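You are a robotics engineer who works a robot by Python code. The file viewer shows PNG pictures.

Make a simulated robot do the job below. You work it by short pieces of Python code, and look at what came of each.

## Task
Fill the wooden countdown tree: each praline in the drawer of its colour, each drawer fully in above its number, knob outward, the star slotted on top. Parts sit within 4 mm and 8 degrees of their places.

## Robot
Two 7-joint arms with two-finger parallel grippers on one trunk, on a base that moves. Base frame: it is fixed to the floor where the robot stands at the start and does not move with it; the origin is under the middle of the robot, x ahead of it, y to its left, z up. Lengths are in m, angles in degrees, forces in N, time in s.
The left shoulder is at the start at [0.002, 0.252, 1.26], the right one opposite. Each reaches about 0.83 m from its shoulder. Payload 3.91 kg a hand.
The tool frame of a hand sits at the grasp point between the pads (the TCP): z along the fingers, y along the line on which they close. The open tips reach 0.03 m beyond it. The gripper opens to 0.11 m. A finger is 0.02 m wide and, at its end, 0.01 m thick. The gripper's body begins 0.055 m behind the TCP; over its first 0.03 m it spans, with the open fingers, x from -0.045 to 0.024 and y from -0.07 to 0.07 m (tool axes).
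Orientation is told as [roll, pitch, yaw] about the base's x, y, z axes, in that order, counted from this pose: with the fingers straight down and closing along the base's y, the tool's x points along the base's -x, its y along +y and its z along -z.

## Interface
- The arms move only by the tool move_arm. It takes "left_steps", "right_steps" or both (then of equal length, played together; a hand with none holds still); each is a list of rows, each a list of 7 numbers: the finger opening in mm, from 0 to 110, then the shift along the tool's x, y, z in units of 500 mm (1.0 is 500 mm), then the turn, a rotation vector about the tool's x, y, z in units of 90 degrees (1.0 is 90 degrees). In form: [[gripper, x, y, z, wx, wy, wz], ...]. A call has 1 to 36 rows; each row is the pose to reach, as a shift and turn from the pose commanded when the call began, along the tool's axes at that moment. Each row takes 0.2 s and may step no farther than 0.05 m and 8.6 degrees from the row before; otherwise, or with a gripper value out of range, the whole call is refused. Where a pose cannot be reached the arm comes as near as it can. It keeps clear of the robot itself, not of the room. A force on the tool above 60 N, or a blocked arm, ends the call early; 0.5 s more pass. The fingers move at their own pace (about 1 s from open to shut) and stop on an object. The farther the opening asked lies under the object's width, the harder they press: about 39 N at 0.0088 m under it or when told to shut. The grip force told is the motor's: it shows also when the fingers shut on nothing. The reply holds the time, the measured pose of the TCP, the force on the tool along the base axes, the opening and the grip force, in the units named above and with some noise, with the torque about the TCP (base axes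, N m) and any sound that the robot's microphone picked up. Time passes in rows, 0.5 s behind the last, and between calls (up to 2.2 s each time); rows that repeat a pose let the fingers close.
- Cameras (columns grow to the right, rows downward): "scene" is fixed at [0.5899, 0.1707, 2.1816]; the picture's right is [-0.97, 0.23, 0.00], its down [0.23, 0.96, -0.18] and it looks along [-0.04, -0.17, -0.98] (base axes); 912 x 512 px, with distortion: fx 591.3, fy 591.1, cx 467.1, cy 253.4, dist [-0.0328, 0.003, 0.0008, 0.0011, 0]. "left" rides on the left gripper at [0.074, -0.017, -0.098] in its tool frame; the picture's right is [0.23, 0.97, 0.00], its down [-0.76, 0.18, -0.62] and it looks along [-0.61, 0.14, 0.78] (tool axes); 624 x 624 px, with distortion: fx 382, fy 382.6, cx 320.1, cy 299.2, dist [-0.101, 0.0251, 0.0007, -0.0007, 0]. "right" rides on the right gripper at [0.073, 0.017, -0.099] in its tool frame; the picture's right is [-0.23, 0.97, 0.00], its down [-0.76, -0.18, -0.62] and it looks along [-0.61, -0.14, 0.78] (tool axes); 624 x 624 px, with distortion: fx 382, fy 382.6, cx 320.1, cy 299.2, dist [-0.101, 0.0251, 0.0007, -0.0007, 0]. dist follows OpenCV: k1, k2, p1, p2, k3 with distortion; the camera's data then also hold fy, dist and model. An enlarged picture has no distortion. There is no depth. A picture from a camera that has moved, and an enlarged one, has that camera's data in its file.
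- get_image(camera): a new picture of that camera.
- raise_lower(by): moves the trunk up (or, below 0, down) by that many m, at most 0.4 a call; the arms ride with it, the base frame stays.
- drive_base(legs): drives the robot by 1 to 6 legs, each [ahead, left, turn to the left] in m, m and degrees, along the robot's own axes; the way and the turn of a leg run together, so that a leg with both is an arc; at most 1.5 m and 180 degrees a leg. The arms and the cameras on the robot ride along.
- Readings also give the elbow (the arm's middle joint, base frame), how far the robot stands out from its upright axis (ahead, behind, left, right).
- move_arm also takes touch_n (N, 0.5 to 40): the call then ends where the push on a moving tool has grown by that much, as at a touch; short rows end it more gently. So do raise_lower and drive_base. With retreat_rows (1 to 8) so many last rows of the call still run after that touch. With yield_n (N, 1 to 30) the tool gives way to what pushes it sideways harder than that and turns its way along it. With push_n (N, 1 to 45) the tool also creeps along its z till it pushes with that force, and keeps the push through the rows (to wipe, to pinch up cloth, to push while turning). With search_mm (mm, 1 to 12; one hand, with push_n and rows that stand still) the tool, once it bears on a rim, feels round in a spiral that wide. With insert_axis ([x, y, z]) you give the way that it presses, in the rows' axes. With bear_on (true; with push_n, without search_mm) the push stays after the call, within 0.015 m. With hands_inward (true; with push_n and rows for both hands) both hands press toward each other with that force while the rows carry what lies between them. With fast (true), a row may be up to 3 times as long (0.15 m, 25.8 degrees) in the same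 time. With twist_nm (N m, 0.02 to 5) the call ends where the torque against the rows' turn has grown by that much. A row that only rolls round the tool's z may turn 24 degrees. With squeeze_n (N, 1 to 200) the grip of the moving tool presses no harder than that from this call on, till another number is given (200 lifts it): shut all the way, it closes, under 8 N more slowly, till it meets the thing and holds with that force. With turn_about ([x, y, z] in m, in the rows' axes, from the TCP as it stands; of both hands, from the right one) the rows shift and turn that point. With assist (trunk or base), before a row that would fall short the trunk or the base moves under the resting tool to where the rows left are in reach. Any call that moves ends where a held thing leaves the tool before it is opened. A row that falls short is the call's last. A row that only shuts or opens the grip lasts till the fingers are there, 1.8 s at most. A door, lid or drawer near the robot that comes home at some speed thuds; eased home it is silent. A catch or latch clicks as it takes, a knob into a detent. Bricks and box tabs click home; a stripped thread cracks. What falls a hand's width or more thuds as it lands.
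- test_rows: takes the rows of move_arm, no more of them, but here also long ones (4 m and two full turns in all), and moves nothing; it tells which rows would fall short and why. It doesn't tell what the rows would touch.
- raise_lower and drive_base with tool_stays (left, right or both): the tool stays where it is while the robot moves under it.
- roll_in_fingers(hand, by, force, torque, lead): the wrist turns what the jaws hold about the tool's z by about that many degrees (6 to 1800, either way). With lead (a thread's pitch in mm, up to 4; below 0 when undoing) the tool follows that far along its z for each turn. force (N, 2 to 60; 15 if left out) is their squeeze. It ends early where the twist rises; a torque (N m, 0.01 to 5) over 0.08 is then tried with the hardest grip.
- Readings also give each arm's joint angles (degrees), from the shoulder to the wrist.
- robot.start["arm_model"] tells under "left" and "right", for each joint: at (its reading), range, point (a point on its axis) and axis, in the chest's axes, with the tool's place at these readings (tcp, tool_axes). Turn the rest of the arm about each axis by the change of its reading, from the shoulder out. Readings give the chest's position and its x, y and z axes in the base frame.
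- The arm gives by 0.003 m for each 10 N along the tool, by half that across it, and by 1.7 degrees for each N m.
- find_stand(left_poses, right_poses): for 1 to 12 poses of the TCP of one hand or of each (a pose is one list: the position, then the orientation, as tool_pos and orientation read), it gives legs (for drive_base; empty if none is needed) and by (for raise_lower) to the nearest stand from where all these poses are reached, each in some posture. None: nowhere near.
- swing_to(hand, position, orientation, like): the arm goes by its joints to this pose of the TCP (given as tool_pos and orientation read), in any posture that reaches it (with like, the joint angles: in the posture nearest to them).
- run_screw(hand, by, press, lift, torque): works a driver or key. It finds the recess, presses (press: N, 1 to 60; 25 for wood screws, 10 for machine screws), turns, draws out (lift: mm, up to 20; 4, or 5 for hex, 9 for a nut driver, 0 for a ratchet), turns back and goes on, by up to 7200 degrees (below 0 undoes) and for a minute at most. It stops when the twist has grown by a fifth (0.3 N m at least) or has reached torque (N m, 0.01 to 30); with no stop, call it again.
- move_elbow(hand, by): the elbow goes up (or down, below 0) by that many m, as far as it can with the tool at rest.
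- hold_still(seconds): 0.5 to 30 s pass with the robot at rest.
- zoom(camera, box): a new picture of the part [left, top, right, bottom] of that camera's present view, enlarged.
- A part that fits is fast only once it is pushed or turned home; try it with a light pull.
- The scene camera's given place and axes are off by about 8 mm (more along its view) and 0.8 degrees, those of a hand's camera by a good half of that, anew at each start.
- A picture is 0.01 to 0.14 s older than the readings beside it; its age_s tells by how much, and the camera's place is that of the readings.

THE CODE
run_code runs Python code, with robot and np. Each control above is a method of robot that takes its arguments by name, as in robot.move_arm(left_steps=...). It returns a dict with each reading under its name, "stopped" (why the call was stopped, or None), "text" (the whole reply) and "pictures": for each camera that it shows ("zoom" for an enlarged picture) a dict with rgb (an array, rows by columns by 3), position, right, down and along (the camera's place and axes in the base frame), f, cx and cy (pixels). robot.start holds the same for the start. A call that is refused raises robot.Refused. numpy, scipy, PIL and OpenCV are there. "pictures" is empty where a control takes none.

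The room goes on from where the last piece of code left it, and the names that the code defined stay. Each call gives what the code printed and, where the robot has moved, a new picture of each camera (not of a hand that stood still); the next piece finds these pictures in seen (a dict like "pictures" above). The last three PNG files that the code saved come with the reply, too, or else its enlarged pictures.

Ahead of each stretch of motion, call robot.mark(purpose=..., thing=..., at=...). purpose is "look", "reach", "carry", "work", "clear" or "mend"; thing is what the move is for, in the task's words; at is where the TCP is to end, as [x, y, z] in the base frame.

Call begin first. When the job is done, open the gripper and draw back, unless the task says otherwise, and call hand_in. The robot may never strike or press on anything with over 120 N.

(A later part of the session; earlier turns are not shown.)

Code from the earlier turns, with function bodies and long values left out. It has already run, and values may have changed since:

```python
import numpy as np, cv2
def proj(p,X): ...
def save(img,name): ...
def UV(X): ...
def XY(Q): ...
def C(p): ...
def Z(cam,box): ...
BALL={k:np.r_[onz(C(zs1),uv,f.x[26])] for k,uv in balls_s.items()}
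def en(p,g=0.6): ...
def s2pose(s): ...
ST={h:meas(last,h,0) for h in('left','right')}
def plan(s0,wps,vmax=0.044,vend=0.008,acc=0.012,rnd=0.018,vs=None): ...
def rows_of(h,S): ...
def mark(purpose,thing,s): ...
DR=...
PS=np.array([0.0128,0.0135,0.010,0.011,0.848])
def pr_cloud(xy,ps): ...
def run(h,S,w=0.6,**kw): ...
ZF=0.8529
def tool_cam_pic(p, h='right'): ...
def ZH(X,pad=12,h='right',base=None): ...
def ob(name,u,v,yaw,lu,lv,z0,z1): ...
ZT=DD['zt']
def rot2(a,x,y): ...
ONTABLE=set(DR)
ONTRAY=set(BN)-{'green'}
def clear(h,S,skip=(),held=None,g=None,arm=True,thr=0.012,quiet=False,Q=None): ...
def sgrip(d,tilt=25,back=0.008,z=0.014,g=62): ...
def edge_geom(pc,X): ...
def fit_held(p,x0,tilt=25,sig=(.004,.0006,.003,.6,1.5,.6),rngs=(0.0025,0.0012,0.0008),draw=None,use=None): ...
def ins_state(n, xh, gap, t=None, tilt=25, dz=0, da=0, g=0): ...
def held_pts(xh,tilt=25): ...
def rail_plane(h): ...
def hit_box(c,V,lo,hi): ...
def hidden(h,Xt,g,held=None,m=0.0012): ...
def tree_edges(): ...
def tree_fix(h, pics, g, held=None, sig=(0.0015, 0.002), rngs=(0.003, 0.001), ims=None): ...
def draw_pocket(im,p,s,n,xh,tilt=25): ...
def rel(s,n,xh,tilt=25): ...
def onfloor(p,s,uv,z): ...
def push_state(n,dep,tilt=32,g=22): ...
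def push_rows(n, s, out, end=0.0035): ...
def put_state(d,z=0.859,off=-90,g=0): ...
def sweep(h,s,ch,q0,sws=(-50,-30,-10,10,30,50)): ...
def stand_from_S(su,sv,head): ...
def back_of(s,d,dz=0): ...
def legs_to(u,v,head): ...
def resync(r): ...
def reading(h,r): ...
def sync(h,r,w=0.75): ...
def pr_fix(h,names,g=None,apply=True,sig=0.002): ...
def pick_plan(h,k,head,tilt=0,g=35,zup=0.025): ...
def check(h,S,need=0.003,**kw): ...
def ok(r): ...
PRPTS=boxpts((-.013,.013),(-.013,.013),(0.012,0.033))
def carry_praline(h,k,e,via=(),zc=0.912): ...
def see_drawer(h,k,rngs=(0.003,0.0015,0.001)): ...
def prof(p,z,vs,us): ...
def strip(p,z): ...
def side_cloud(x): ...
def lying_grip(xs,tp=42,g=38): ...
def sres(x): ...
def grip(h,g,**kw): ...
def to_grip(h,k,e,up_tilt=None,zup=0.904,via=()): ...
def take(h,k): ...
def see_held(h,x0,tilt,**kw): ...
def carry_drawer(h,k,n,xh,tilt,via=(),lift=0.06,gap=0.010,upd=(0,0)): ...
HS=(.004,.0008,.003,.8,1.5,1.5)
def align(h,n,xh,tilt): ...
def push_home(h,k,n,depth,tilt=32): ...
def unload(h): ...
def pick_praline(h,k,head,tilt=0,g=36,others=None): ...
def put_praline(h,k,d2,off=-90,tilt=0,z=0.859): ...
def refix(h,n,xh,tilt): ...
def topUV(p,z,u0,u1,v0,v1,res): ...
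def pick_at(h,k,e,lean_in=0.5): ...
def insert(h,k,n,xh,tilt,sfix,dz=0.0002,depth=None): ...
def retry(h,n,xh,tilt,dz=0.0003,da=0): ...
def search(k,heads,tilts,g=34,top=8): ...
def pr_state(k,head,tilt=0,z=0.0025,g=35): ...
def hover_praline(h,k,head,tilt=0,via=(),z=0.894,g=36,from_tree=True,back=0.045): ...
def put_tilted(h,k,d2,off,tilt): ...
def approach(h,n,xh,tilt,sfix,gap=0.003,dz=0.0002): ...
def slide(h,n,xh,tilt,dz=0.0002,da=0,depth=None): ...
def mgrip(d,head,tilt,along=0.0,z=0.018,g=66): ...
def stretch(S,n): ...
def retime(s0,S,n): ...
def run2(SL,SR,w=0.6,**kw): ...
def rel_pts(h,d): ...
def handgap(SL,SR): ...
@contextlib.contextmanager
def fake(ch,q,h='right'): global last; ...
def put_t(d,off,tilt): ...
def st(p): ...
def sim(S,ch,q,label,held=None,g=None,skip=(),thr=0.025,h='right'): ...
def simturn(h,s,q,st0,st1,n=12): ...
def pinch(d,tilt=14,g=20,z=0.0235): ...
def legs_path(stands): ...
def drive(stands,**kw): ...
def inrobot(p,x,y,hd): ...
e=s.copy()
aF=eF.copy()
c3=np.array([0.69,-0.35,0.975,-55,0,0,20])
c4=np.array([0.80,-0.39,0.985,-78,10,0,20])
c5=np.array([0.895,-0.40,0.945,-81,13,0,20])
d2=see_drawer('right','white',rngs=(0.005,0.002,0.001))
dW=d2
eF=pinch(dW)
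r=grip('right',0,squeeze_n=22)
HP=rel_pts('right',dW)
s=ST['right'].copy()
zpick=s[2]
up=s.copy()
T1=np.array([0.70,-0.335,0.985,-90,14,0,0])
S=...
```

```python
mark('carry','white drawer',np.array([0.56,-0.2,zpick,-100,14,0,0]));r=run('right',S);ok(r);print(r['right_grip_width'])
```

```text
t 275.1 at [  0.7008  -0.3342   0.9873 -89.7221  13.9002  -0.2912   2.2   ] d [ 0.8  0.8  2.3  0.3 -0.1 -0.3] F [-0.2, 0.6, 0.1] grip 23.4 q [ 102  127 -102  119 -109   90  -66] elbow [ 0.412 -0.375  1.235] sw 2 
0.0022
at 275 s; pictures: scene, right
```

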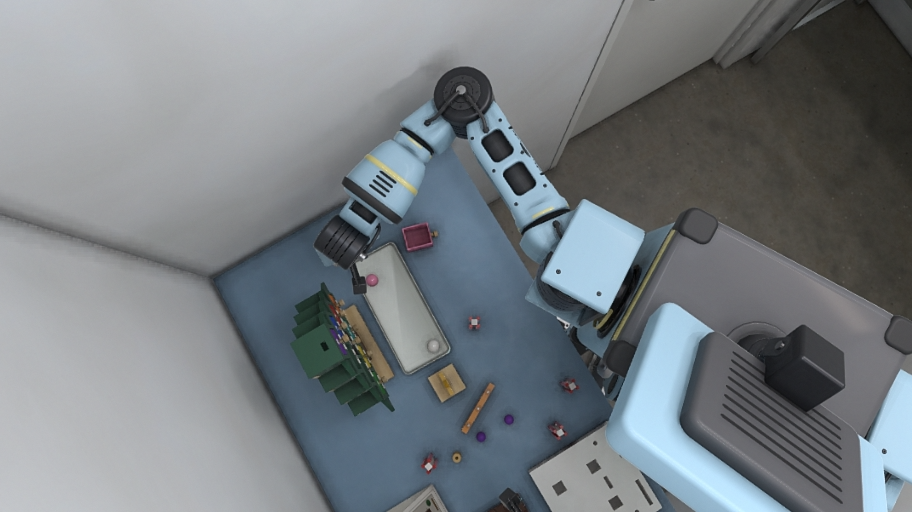

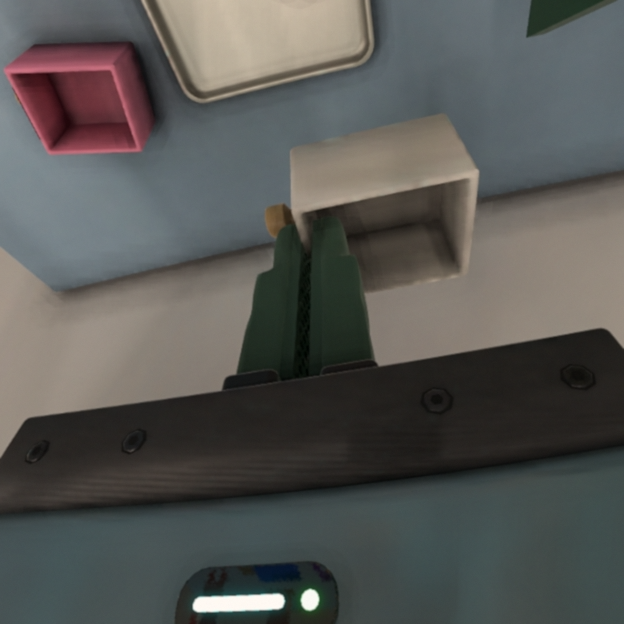

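```python
r=drive([[0.277,0.205,13],[0.270,0.214,-16.75]]);ok(r);print(r['right_grip_width'])
for c in([0.585,-0.20,-12],[0.585,-0.215,-15],[0.59,-0.19,-15],[0.585,-0.17,-15],[0.52,-0.2,-15]):
    d=np.array(c);print(c)
    clear('right',pinch(d),arm=False,held=HP,thr=0.03,skip=('table',));clear('right',put_t(d,-90,20),arm=False,thr=0.03,skip=('table',));clear('right',sgrip(d,25,0.0085,0.014),arm=False,thr=0.03,skip=('table',))
```

```text
None [] base [0.2684 0.2193] -17.25 t 282.7
right [  0.7024  -0.3332   0.9864 -89.6303  14.0121  -0.2637   0.    ] [  99.   41. -104.   67.  -98.   81.  -80.] elbow [ 0.399 -0.292  1.255] sh [ 0.199 -0.026  1.258] sw 11
left [ 0.6679  0.343   1.0305 80.8189 18.2096  0.4857 62.    ] [101.  44. -98. 123. -91. 102.  -4.] elbow [0.656 0.583 1.27 ] sh [0.347 0.456 1.258] sw 5
0.0022
[0.585, -0.2, -12]
clear: [('held-rimF', 13.8, 0)]
clear: [('fing-rimF', 21.6, 0)]
clear: [('fing-Dpink', 25.4, 0)]
[0.585, -0.215, -15]
clear: [('held-rimF', 12.6, 0)]
clear: [('fing-rimF', 21.4, 0)]
clear: [('fing-Dpink', 13.6, 0)]
[0.59, -0.19, -15]
clear: [('held-rimF', 7.9, 0)]
clear: [('fing-rimF', 16.8, 0)]
clear: []
[0.585, -0.17, -15]
clear: [('held-rimF', 13.2, 0)]
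clear: [('fing-rimF', 22.1, 0)]
clear: [('body-cane3', 28.3, 0)]
[0.52, -0.2, -15]
clear: []
clear: [('cam-cane3', 19.2, 0)]
clear: []
at 283 s; pictures: scene
```

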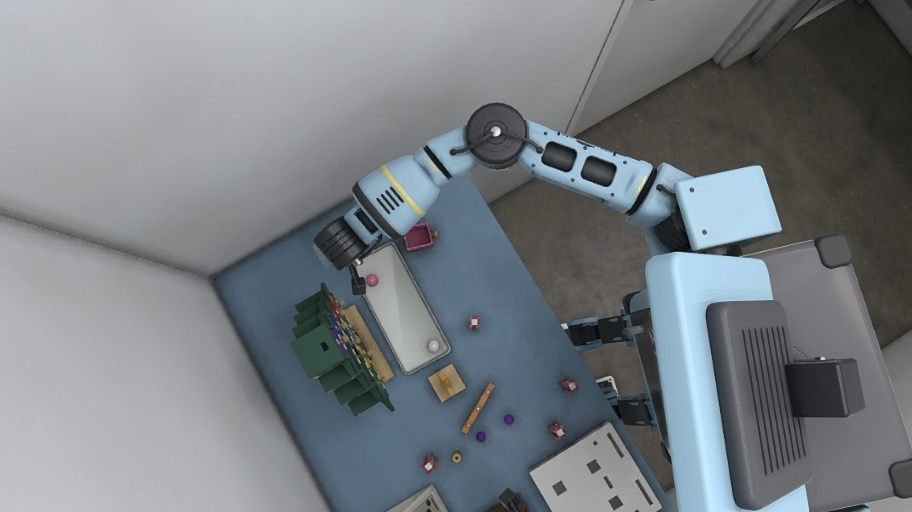

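```python
dN=np.array([0.585,-0.195,-18]);eN=pinch(dN);eN[2]=zpick;eN[6]=0;aN=eN.copy();aN[2]=0.925;bN=eN.copy();bN[2]+=0.007
S=plan(ST['right'],[aN,bN],rnd=0.025,vend=0.006,acc=0.01,vs=[0.044,0.02]);S[:,6]=0
m=clear('right',S,held=HP,g=3,skip=('table',),thr=0.03);assert m>0.008;check('right',S,0.008,held=HP,g=3,skip=('table',));mark('carry','white drawer',eN);r=run('right',S,w=0.8);ok(r)
e=eN.copy();e[2]-=0.0008;S=plan(ST['right'],[e],vmax=0.004,vend=0.003);S[:,6]=0;r=run('right',S,w=0.3,touch_n=3)
```

```text
rows 10 pred q [  90.   49. -110.  108. -110.   80.  -25.] elbow [ 0.357 -0.317  1.217] min v,z -0.323 1.217 err 0.0
clear: [('held-rimF', 12.0, 9)]
rows 10 pred q [  90.   49. -110.  108. -110.   80.  -25.] elbow [ 0.357 -0.317  1.217] min v,z -0.323 1.217 err 0.0
clear: [('held-rimF', 12.0, 9)]
t 285.1 at [   0.5573   -0.189     0.8772 -107.95     14.2       0.        2.2   ] d [-1.1 -0.6 -1.   0.1  0.2  0. ] F [0.0, 0.0, -0.3] grip 24.7 q [  90   49 -109  108 -110   80  -25] elbow [ 0.356 -0.317  1.215] sw 12 
t 285.8 at [   0.5593   -0.1891    0.8741 -107.85     14.2       0.        2.2   ] d [ 0.9 -0.6  3.7  0.2  0.2  0. ] F [0.2, 0.0, -0.9] grip 24.5 q [  89   49 -109  108 -111   80  -25] elbow [ 0.356 -0.32   1.212] sw 12
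at 286 s; pictures: scene, right
```

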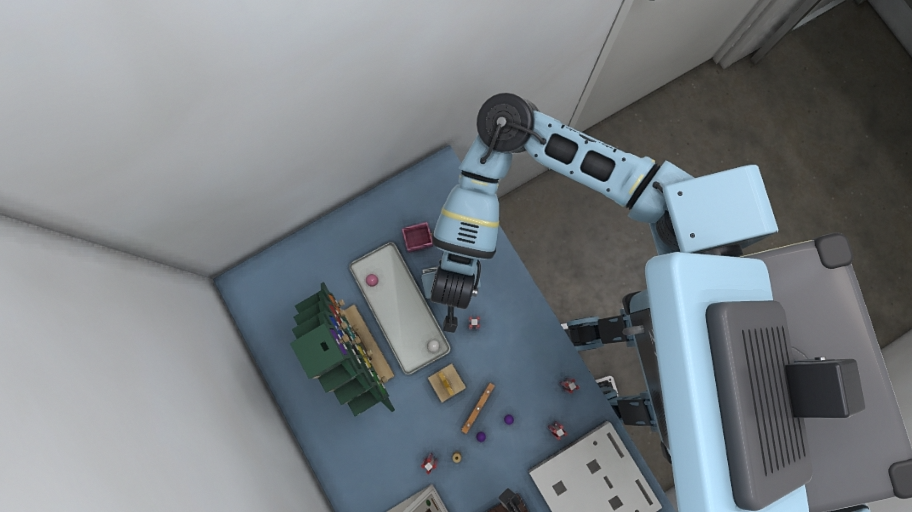

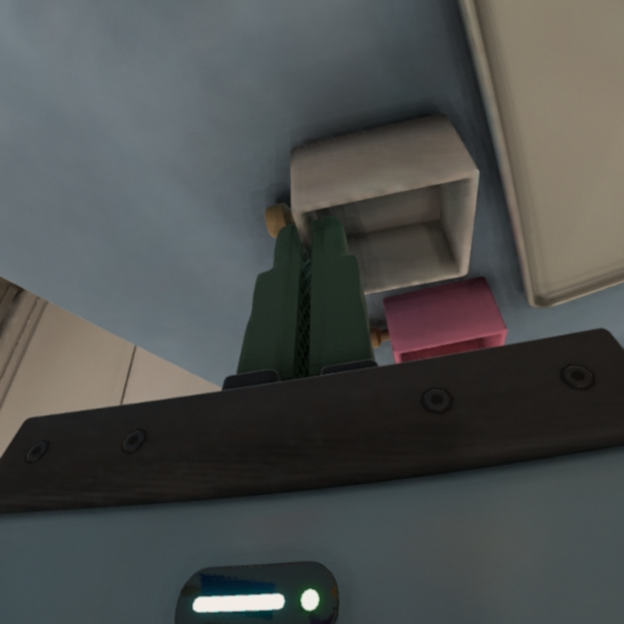

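```python
mark('clear','white drawer',ST['right']);r=grip('right',20);ok(r)
DR['white']=np.array([0.5855,-0.1955,-18]);ONTABLE.add('white');DR['white']=see_drawer('right','white')
eW=pr_state('white',-110,20,0.0025,32);a=eW.copy();a[2]=0.894;a[:2]+=rot2(-110,-(0.894-eW[2])*np.tan(np.radians(20))*0.5,0)
s=ST['right'].copy();up=s.copy();up[2]=0.91
S=plan(s,[up,np.array([0.635,-0.11,0.915,-109,18,0,32]),a],rnd=0.014,vend=0.008,vs=[0.02,0.04,0.04]);S[:,6]=32;S[:3,6]=20
m=clear('right',S[2:],thr=0.025);assert m>0.008;assert 'every row' in robot.test_rows(right_steps=rows_of('right',S))['text']
mark('reach','white praline',eW);r=run('right',S);ok(r)
pr_fix('right',['white','pink'],apply=False)
```

```text
t 286.4 at [   0.5592   -0.1891    0.8741 -107.85     14.2       0.       19.7   ] d [ 0.8 -0.7  3.2  0.1  0.2  0. ] F [0.4, -0.9, -1.1] grip 0.0 q [  89   49 -109  108 -111   80  -25] elbow [ 0.356 -0.32   1.212] sw 12 {'left_mean force': [0.22, 0.12, -0.16], 'right_mean force': [0.05, 0.11, -0.34]}
white [  0.5857  -0.1927 -18.059 ] n 88 med|r| 0.18
  shift [ 0.2  2.8 -0.1]
rows 6 pred q [  89.   19. -106.   83. -103.   90.  -20.] elbow [ 0.482 -0.194  1.203] min v,z -0.308 1.203 err 0.0
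clear: [('fing-Pwhite', 18.8, 5), ('fing-Dwhite', 24.4, 0)]
t 288.4 at [   0.6704   -0.0672    0.8971 -110.05     19.9       0.       31.9   ] d [ 1.6 -1.   3.1 -0.1 -0.1  0. ] F [-0.5, 0.6, 0.5] grip 0.0 q [  90   19 -105   83 -102   90  -20] elbow [ 0.482 -0.198  1.205] sw 9 
praline fix [ 1.1 -1.9  0.2] ['white', 'pink'] vs reading [ 0.7 -1.8 -2.3]
at 288 s; pictures: scene, right, a.png
```

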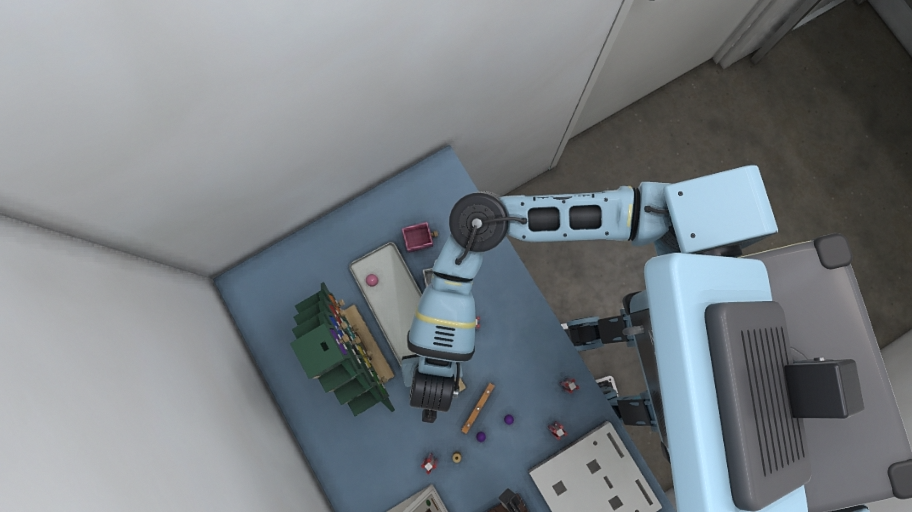

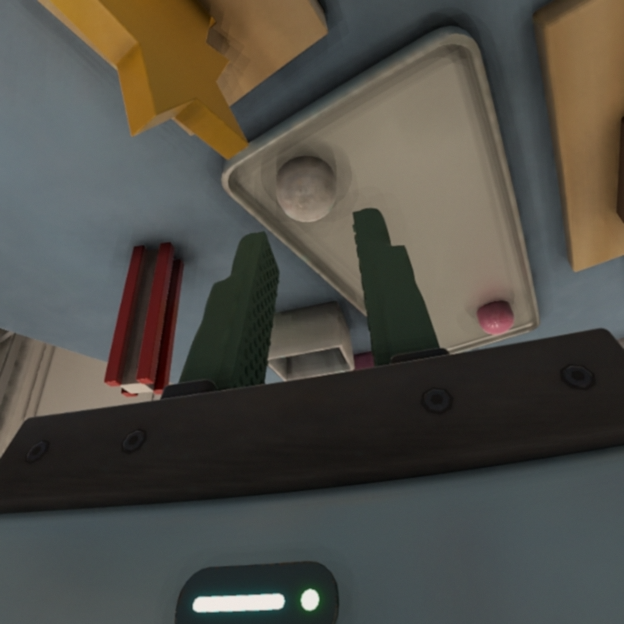

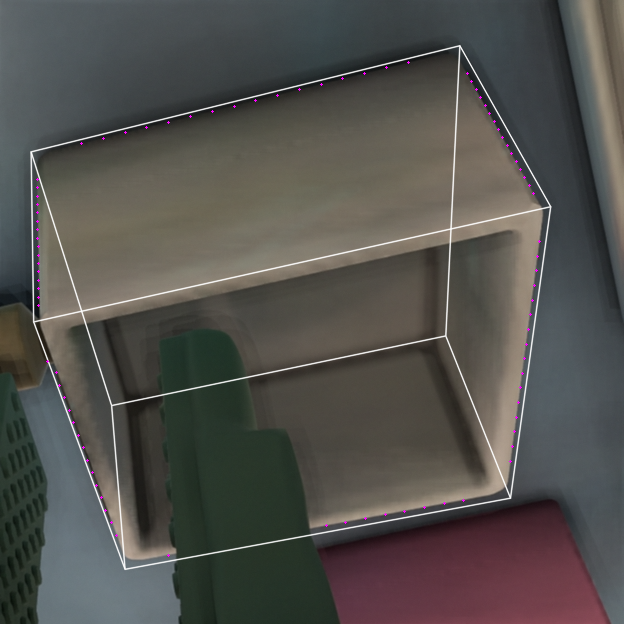

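```python
pr_fix('right',['white','pink'])
star1=tool_cam_pic(Z('right',[0,0,340,200]))
p=ZH(pr_cloud(BALL['white'][:2],PS)[::5],30);im=en(p).copy();uv=proj(C(p),pr_cloud(BALL['white'][:2],PS)).astype(np.float32)
cv2.polylines(im,[cv2.convexHull(uv).astype(np.int32)],True,(255,0,0),1)
for v in np.arange(-0.13,-0.04,0.01):
    q=proj(C(p),XY([0.6345+(v+0.181)*0.014,v,0.858]))[0];cv2.circle(im,tuple(np.round(q).astype(int).tolist()),2,(0,255,0),-1)
save(np.hstack([im,en(star1)]),'a.png')
```

```text
praline fix [ 1.1 -1.7  0.3] ['white', 'pink'] vs reading [ 0.7 -1.6 -2.2]
at 288 s; pictures: a.png
```

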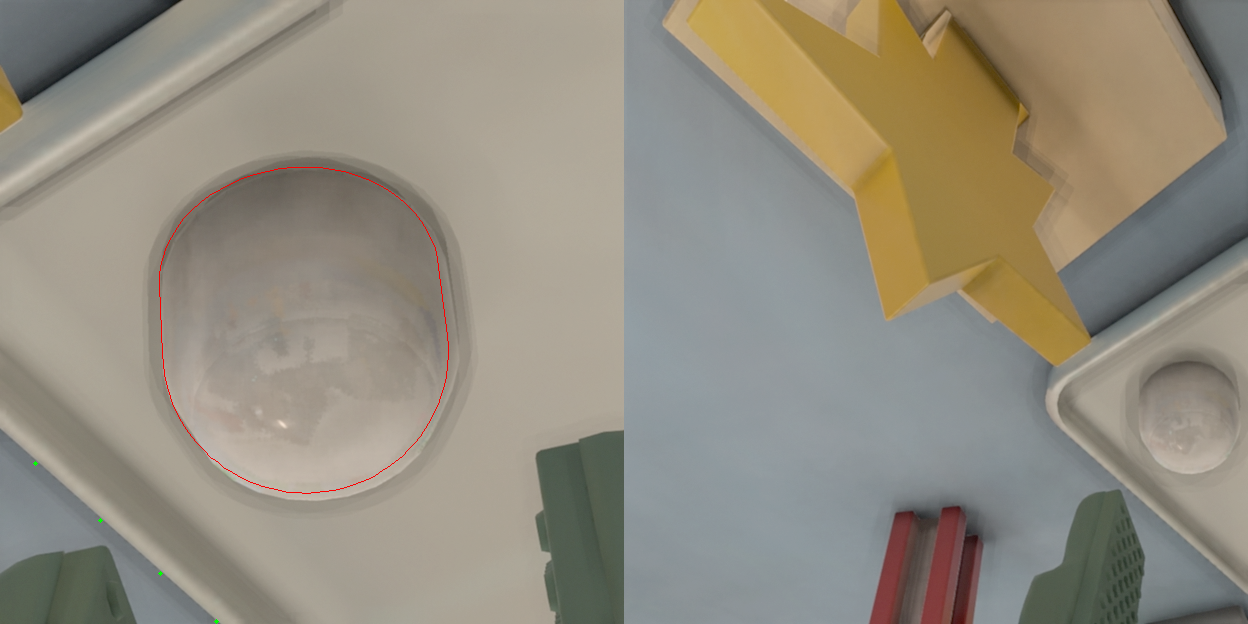

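```python
pw=tool_cam_pic(Z('right',[200,110,380,310]));save(topUV(C(pw),0.858,0.625,0.69,-0.115,-0.035,0.0001),'a.png')
P,R=s2pose(eW)
for sg in(1,-1):print([UV(P+R@[x,sg*y,0.03]).round(4) for x in(-0.0097,0.0097) for y in(0.016,0.0262)])
```

```text
[array([ 0.6785, -0.0863,  0.862 ]), array([ 0.6881, -0.0898,  0.862 ]), array([ 0.6848, -0.0692,  0.8554]), array([ 0.6944, -0.0727,  0.8554])]
[array([ 0.6485, -0.0754,  0.862 ]), array([ 0.6389, -0.0719,  0.862 ]), array([ 0.6547, -0.0583,  0.8554]), array([ 0.6451, -0.0548,  0.8554])]
at 288 s; pictures: a.png
```

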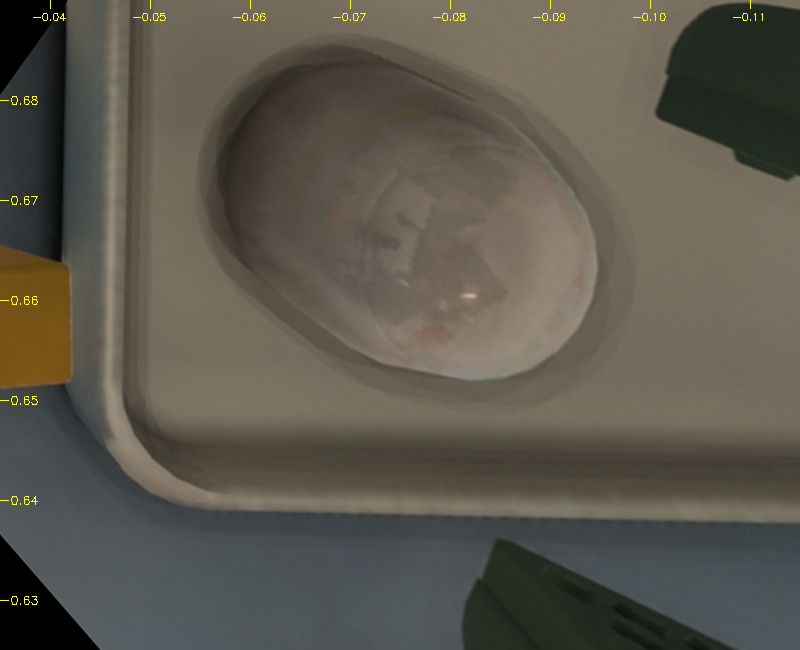

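```python
ob('rimF',0.6375,-0.181,-0.8,0.004,0.279,0.8482,0.8582);ob('rimL',0.692,-0.046,-0.8,0.114,0.004,0.8482,0.8582)
e=eW.copy();e[:2]+=rot2(-110,0.001,0.001);e[2]+=0.0008
a=e.copy();a[2]=0.884;a[:2]+=rot2(e[3],-(a[2]-e[2])*np.tan(np.radians(e[4]))*0.5,0)
S=plan(ST['right'],[a,e],rnd=0.005,vmax=0.011,vend=0.004);S[:,6]=32;clear('right',S);mark('reach','white praline',e)
r=run('right',S,w=0.2,touch_n=4);ok(r)
star2=tool_cam_pic(Z('right',[0,0,340,260]))
r=grip('right',0,squeeze_n=10);ok(r);assert 0.0245<r['right_grip_width']<0.028;ONTRAY.discard('white')
```

```text
rows 4 pred q [  87.   18. -107.   80. -105.   87.  -21.] elbow [ 0.48  -0.192  1.185] min v,z -0.195 1.185 err 0.0
clear: [('fing-Pwhite', 1.8, 3), ('fing-rimF', 2.2, 3), ('fing-rimL', 7.4, 3), ('fing-table', 8.0, 3)]
t 290.2 at [   0.6677   -0.0707    0.8619 -110.05     19.8       0.       31.9   ] d [ 0.5  2.8  2.4 -0.1 -0.2  0. ] F [-0.2, 0.9, -0.7] grip 0.0 q [  87   18 -107   80 -105   87  -20] elbow [ 0.482 -0.192  1.186] sw 10 
t 291.0 at [   0.668    -0.071     0.862  -110.0161   19.8       0.0941   25.9   ] d [ 0.8  2.   2.3 -0.  -0.2  0.1] F [0.5, -0.4, 0.4] grip 9.8 q [  87   18 -107   80 -105   87  -20] elbow [ 0.482 -0.192  1.186] sw 10 {'left_mean force': [0.11, 0.11, 0.19], 'right_mean force': [0.03, -0.23, -0.03]}
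at 291 s; pictures: scene, right, 684_zoom.png
```

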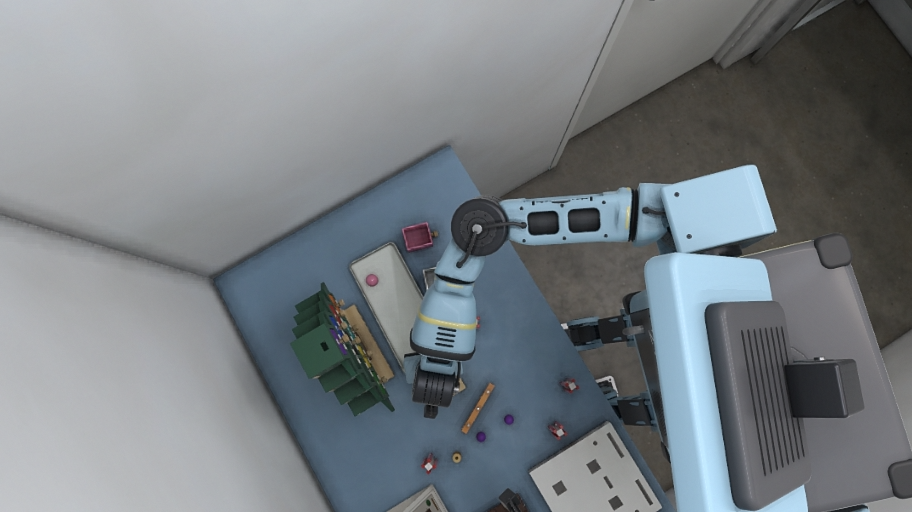

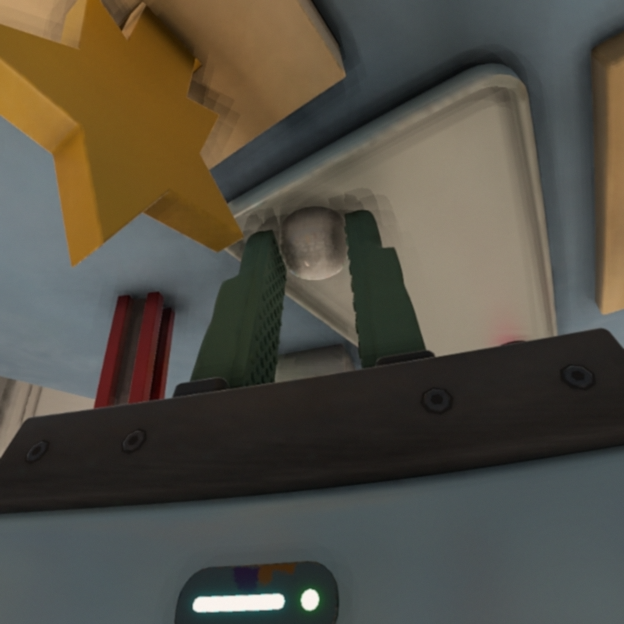

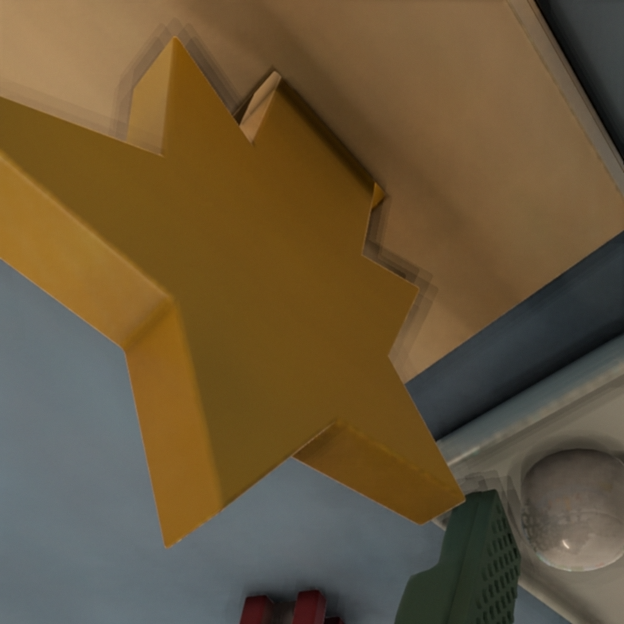

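```python
e=put_t(DR['white'],-90,20);e[6]=0
s=ST['right'].copy();up=s.copy();up[2]=0.912;up[:2]+=rot2(-110,0.004,0);a=e.copy();a[2]=0.914;b=e.copy();b[2]=0.897
S=plan(s,[up,a,b],rnd=0.016,vend=0.007,acc=0.01);S[:,6]=0
check('right',S,0.003,g=26.4,held=PRPTS,skip=('table',));mark('carry','white praline',e);r=run('right',S);ok(r);print(r['right_grip_width'])
d2=see_drawer('right','white')
```

```text
rows 8 pred q [  92.   44. -110.  103. -109.   86.  -26.] elbow [ 0.385 -0.302  1.223] min v,z -0.303 1.194 err 0.0
clear: [('held-Dwhite', 5.4, 7), ('fing-Dwhite', 9.3, 7)]
t 293.1 at [   0.5835   -0.1938    0.8977 -108.384    19.9      -0.094    25.9   ] d [-1.   2.7  0.7 -0.3 -0.1 -0.1] F [-0.3, -1.3, -0.7] grip 9.8 q [  92   44 -110  103 -108   86  -25] elbow [ 0.386 -0.301  1.225] sw 13 
0.0259
white [  0.586   -0.1937 -17.9206] n 75 med|r| 0.06
  shift [ 0.3 -1.   0.1]
at 293 s; pictures: scene, right, a.png
```

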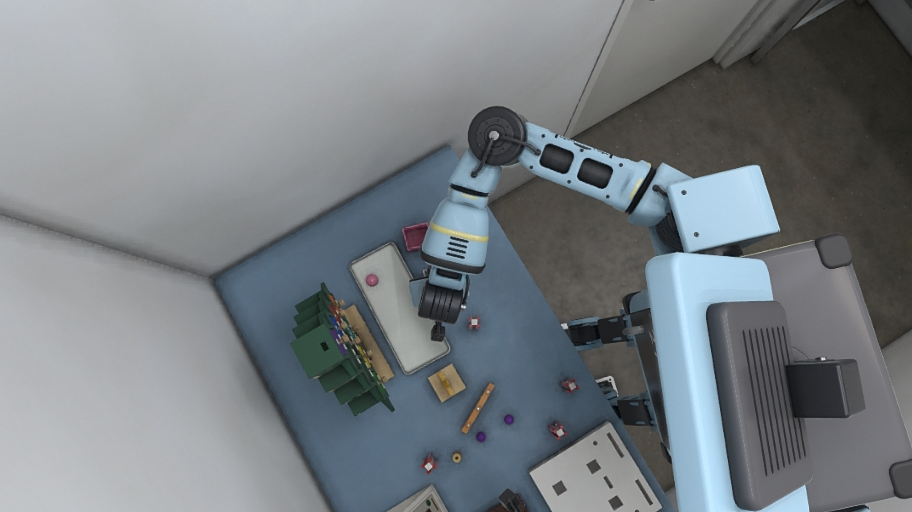

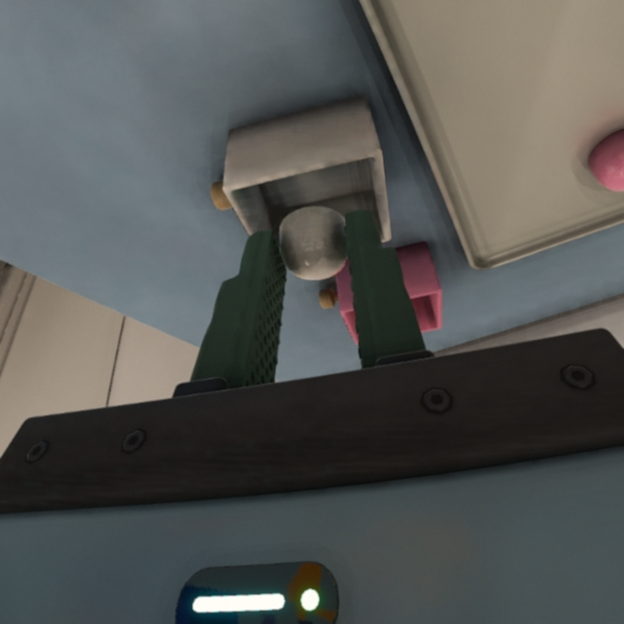

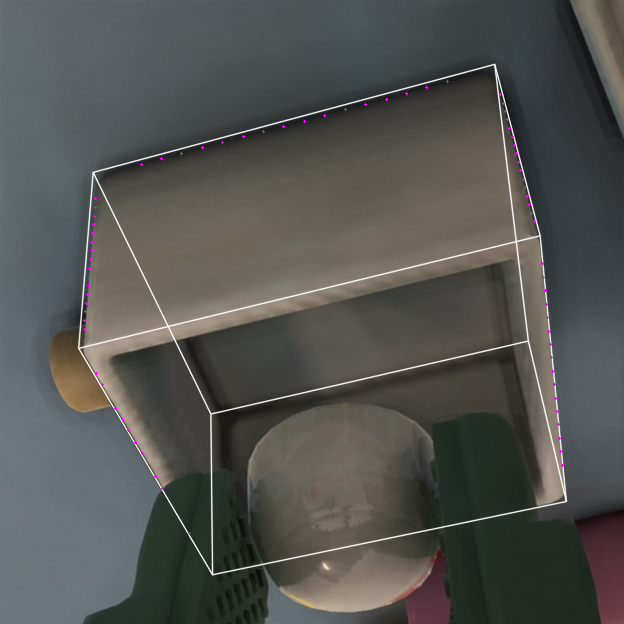

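```python
put_tilted('right','white',d2,-90,20)
xn=np.array([0.008,0,0.013,0,0,0])
for n in(4,8):
  for tl in(25,28,30,32):
    print(n,tl,end=' ');clear('right',ins_state(n,xn,-0.037,tilt=tl),g=56,arm=False,skip=('wing','row'),thr=0.015)
  for tl in(33,36,38):
    print(n,'push',tl,end=' ');clear('right',push_state(n,0,tl),arm=False,skip=('wing','row'),thr=0.015)
```

```text
t 294.3 at [   0.5863   -0.1971    0.8662 -107.65     20.        0.       25.9   ] d [1.5 0.4 2.  0.3 0.  0. ] F [0.2, 0.4, -0.3] grip 9.1 q [  89   42 -111  100 -111   83  -26] elbow [ 0.389 -0.295  1.205] sw 14 
t 294.9 at [   0.5862   -0.197     0.8663 -107.65     20.        0.       30.1   ] d [1.3 0.4 2.1 0.2 0.  0. ] F [0.7, 0.2, 0.0] grip 0.1 q [  89   42 -111  100 -111   83  -26] elbow [ 0.389 -0.295  1.205] sw 14 {'left_mean force': [0.0, -0.13, 0.0], 'right_mean force': [0.48, 0.14, 0.24]}
4 25 clear: [('fing-TKblack', 14.0, 0), ('body-TKpurple', 14.2, 0)]
4 28 clear: [('fing-TKblack', 14.0, 0)]
4 30 clear: [('fing-TKblack', 14.0, 0)]
4 32 clear: [('fing-TKblack', 14.0, 0)]
4 push 33 clear: []
4 push 36 clear: []
4 push 38 clear: []
8 25 clear: [('fing-TKpurple', 4.1, 0), ('fing-TKblue', 14.0, 0)]
8 28 clear: [('fing-TKpurple', 6.3, 0), ('fing-TKblue', 14.0, 0)]
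8 30 clear: [('fing-TKpurple', 7.9, 0), ('fing-TKblue', 14.0, 0)]
8 32 clear: [('fing-TKpurple', 9.5, 0), ('fing-TKblue', 14.0, 0)]
8 push 33 clear: [('fing-TKpurple', 7.3, 0)]
8 push 36 clear: [('fing-TKpurple', 9.3, 0)]
8 push 38 clear: [('fing-TKpurple', 10.7, 0)]
at 295 s; pictures: scene, right
```

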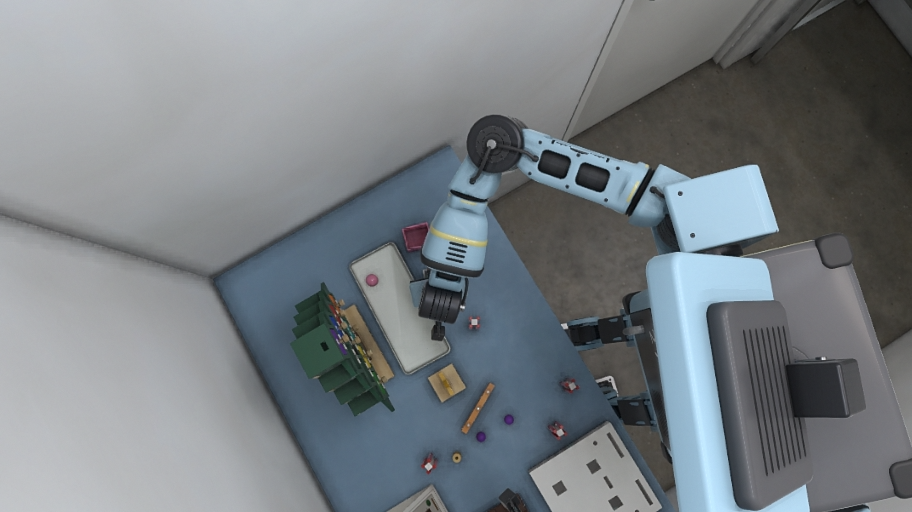

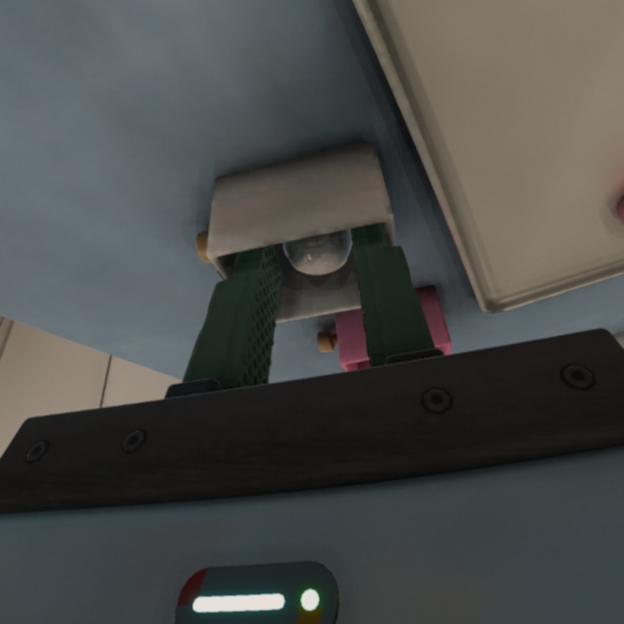

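```python
p=tool_cam_pic(Z('right',[240,180,400,340]));im=en(p,0.55).copy()
d=DR['white']
for dz,col in((0,(255,0,0)),):
    X=pr_cloud(XY([d[0],d[1],0])[:2],PS)+[0,0,ZT+0.0032-ZF];uv=proj(C(p),X).astype(np.float32);cv2.polylines(im,[cv2.convexHull(uv).astype(np.int32)],True,col,1)
save(im,'a.png')
```

```text
at 295 s; pictures: a.png
```

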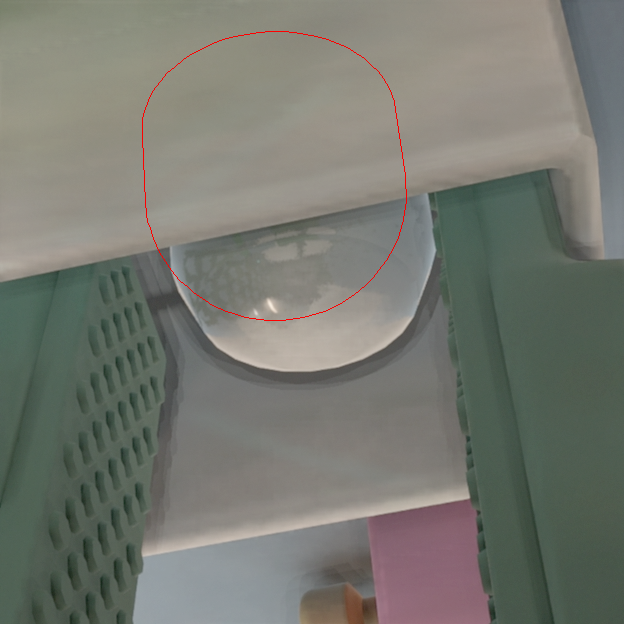

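```python
TILT=26;e=sgrip(DR['white'],TILT,0.0085,0.014)
to_grip('right','white',e)
d3=see_drawer('right','white')
```

```text
rows 16 pred q [  96.   59. -128.  122. -145.   53.  -92.] elbow [ 0.299 -0.343  1.233] min v,z -0.348 1.227 err 0.0
clear: [('fing-Dwhite', 6.0, 15), ('fing-table', 9.6, 15)]
18 5 every row is in reach
t 298.9 at [  0.5659  -0.1882   0.8623 -17.8938  26.      -0.0899  62.1   ] d [-0.7 -0.8  0.2  0.   0.  -0.1] F [-0.5, -0.3, 0.7] grip 0.1 q [  93   61 -124  122 -145   54  -93] elbow [ 0.292 -0.344  1.227] sw 21 
white [  0.587   -0.193  -18.0566] n 90 med|r| 0.04
  shift [ 1.   0.7 -0.1]
at 299 s; pictures: scene, right, a.png
```

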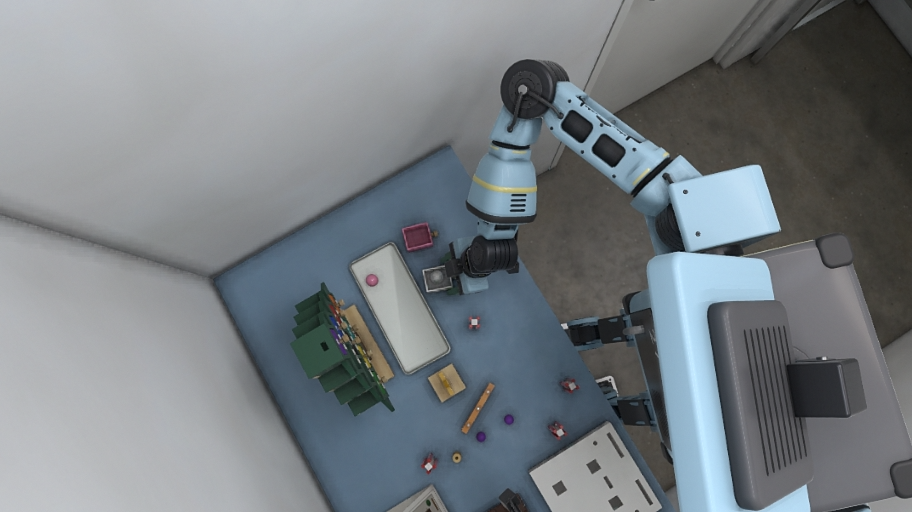

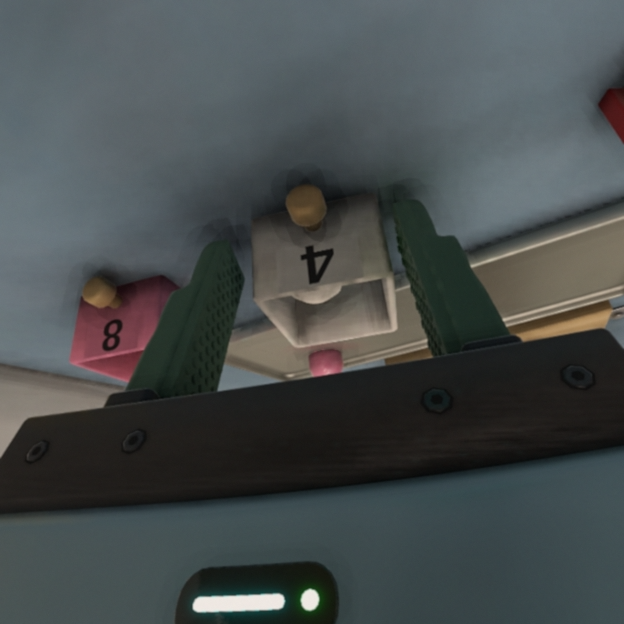

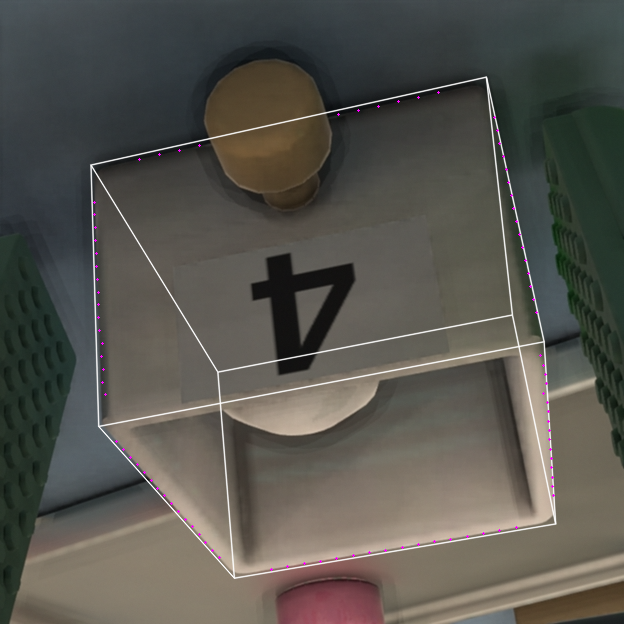

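```python
take('right','white')
xh0,im=see_held('right',[0.008,0,0.014,0,0,0],TILT,sig=HS)
carry_drawer('right','white',4,xh0,TILT,lift=0.06,gap=0.008)
xh,sfix=align('right',4,xh0,TILT)
```

```text
t 299.9 at [  0.5658  -0.1882   0.8625 -17.906   26.1      0.0898  49.4   ] d [-0.2 -0.1  1.2 -0.   0.1  0.1] F [0.0, 0.0, -0.5] grip 19.5 q [  93   61 -124  122 -145   54  -93] elbow [ 0.292 -0.344  1.227] sw 21 {'left_mean force': [-0.09, 0.08, -0.23], 'right_mean force': [-0.23, -0.12, -0.39]}
held [ 7.71  0.25 12.64 -0.14  0.57  0.7 ] edges [(22, -0.0, 0.02), (14, 0.0, 0.03), (13, 0.02, 0.17), (14, -0.01, 0.01), (8, 0.0, 0.06), (8, -0.02, 0.3)]
rows 10 pred q [ 109.   38. -113.  104. -107.   55. -124.] elbow [ 0.41  -0.281  1.305] min v,z -0.35 1.233 err 0.0
clear: [('held-wing11', 7.3, 9), ('held-wing12', 7.3, 9), ('held-wing13', 7.3, 9), ('held-row1', 7.3, 9), ('held-row2', 7.3, 9), ('held-row0', 7.3, 9), ('held-wing10', 7.8, 9), ('held-wing20', 8.2, 9)]
t 302.3 at [ 0.7367 -0.0869  1.0205 -0.0166 26.4003  0.2687 49.4   ] d [ 3.   2.2  2.  -0.2 -0.2  0.1] F [-0.4, 0.4, -0.1] grip 19.1 q [ 109   38 -111  104 -107   57 -124] elbow [ 0.41  -0.281  1.3  ] sw 16 
held [ 8.05  0.24 12.46 -0.08  0.52  0.88] edges [(22, -0.01, 0.03), (14, 0.04, 0.07), (14, 0.04, 0.03), (14, -0.01, 0.04), (7, -0.08, 0.2), (8, -0.02, 0.22)]
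tree fix mm [0.44 0.66 1.23] deg [ 0.04 -0.02  0.03] sd [0.1  0.06 0.08] labels [1, 2, 5, 7, 8, 10] n 256 med|r| 0.03 worst edge 0.1
rear end rel. pocket (depth,left,up; roll,pitch,yaw) [-6.14  1.84  1.35  0.17  0.02  0.13] vs reading [-0.7 -0.2 -0.4]
at 302 s; pictures: scene, right, a.png
```

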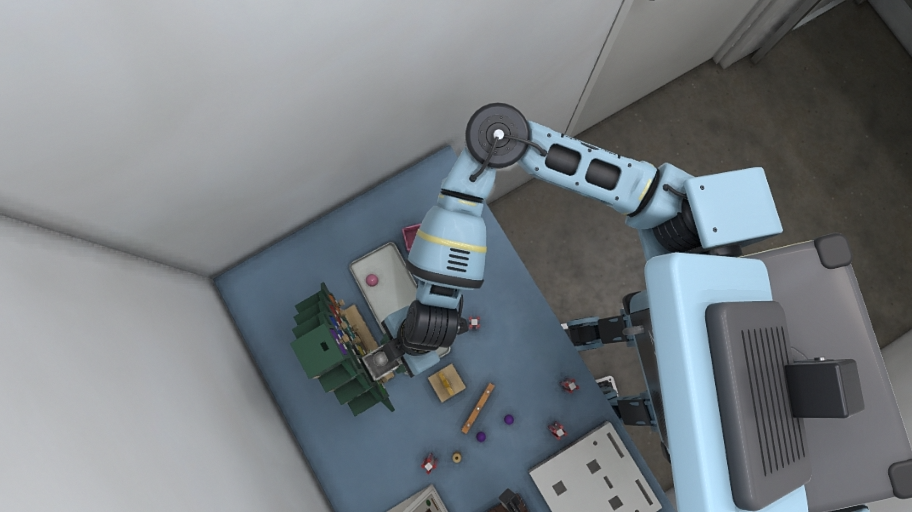

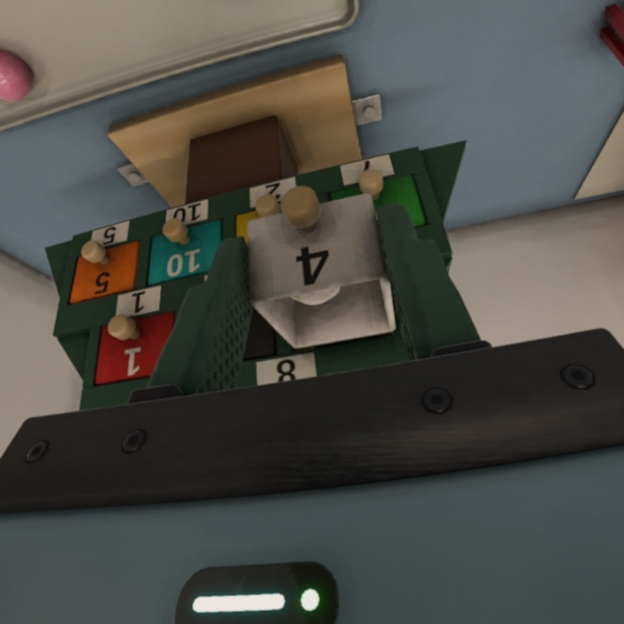

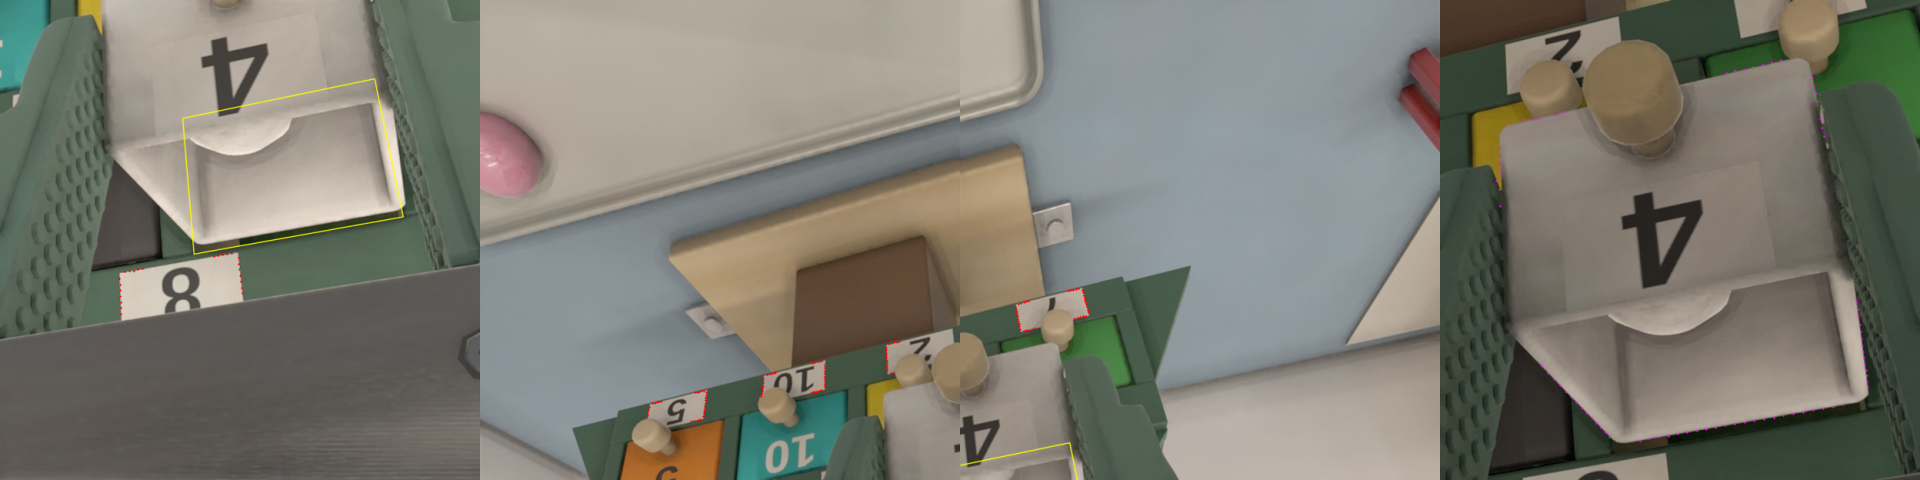

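```python
approach('right',4,xh,TILT,sfix,dz=0.0004)
```

```text
t 302.8 at [ 0.7388 -0.0912  1.0192 -0.0166 26.4003  0.2687 49.4   ] d [-0.2 -2.2  0.5 -0.1 -0.1  0.2] F [0.1, -0.2, -0.3] grip 19.2 q [ 108   38 -111  103 -107   57 -125] elbow [ 0.413 -0.281  1.301] sw 16 
tree fix mm [-1.17 -1.22 -0.  ] deg [0.17 0.01 0.13] sd [0.08 0.05 0.07] labels [1, 2, 5, 7, 8, 10] n 359 med|r| 0.03 worst edge 0.12
rel [-4.19 -0.99  0.39  0.17  0.01  0.13]
at 303 s; pictures: scene, 718_zoom.png, 719_zoom.png, 720_zoom.png
```

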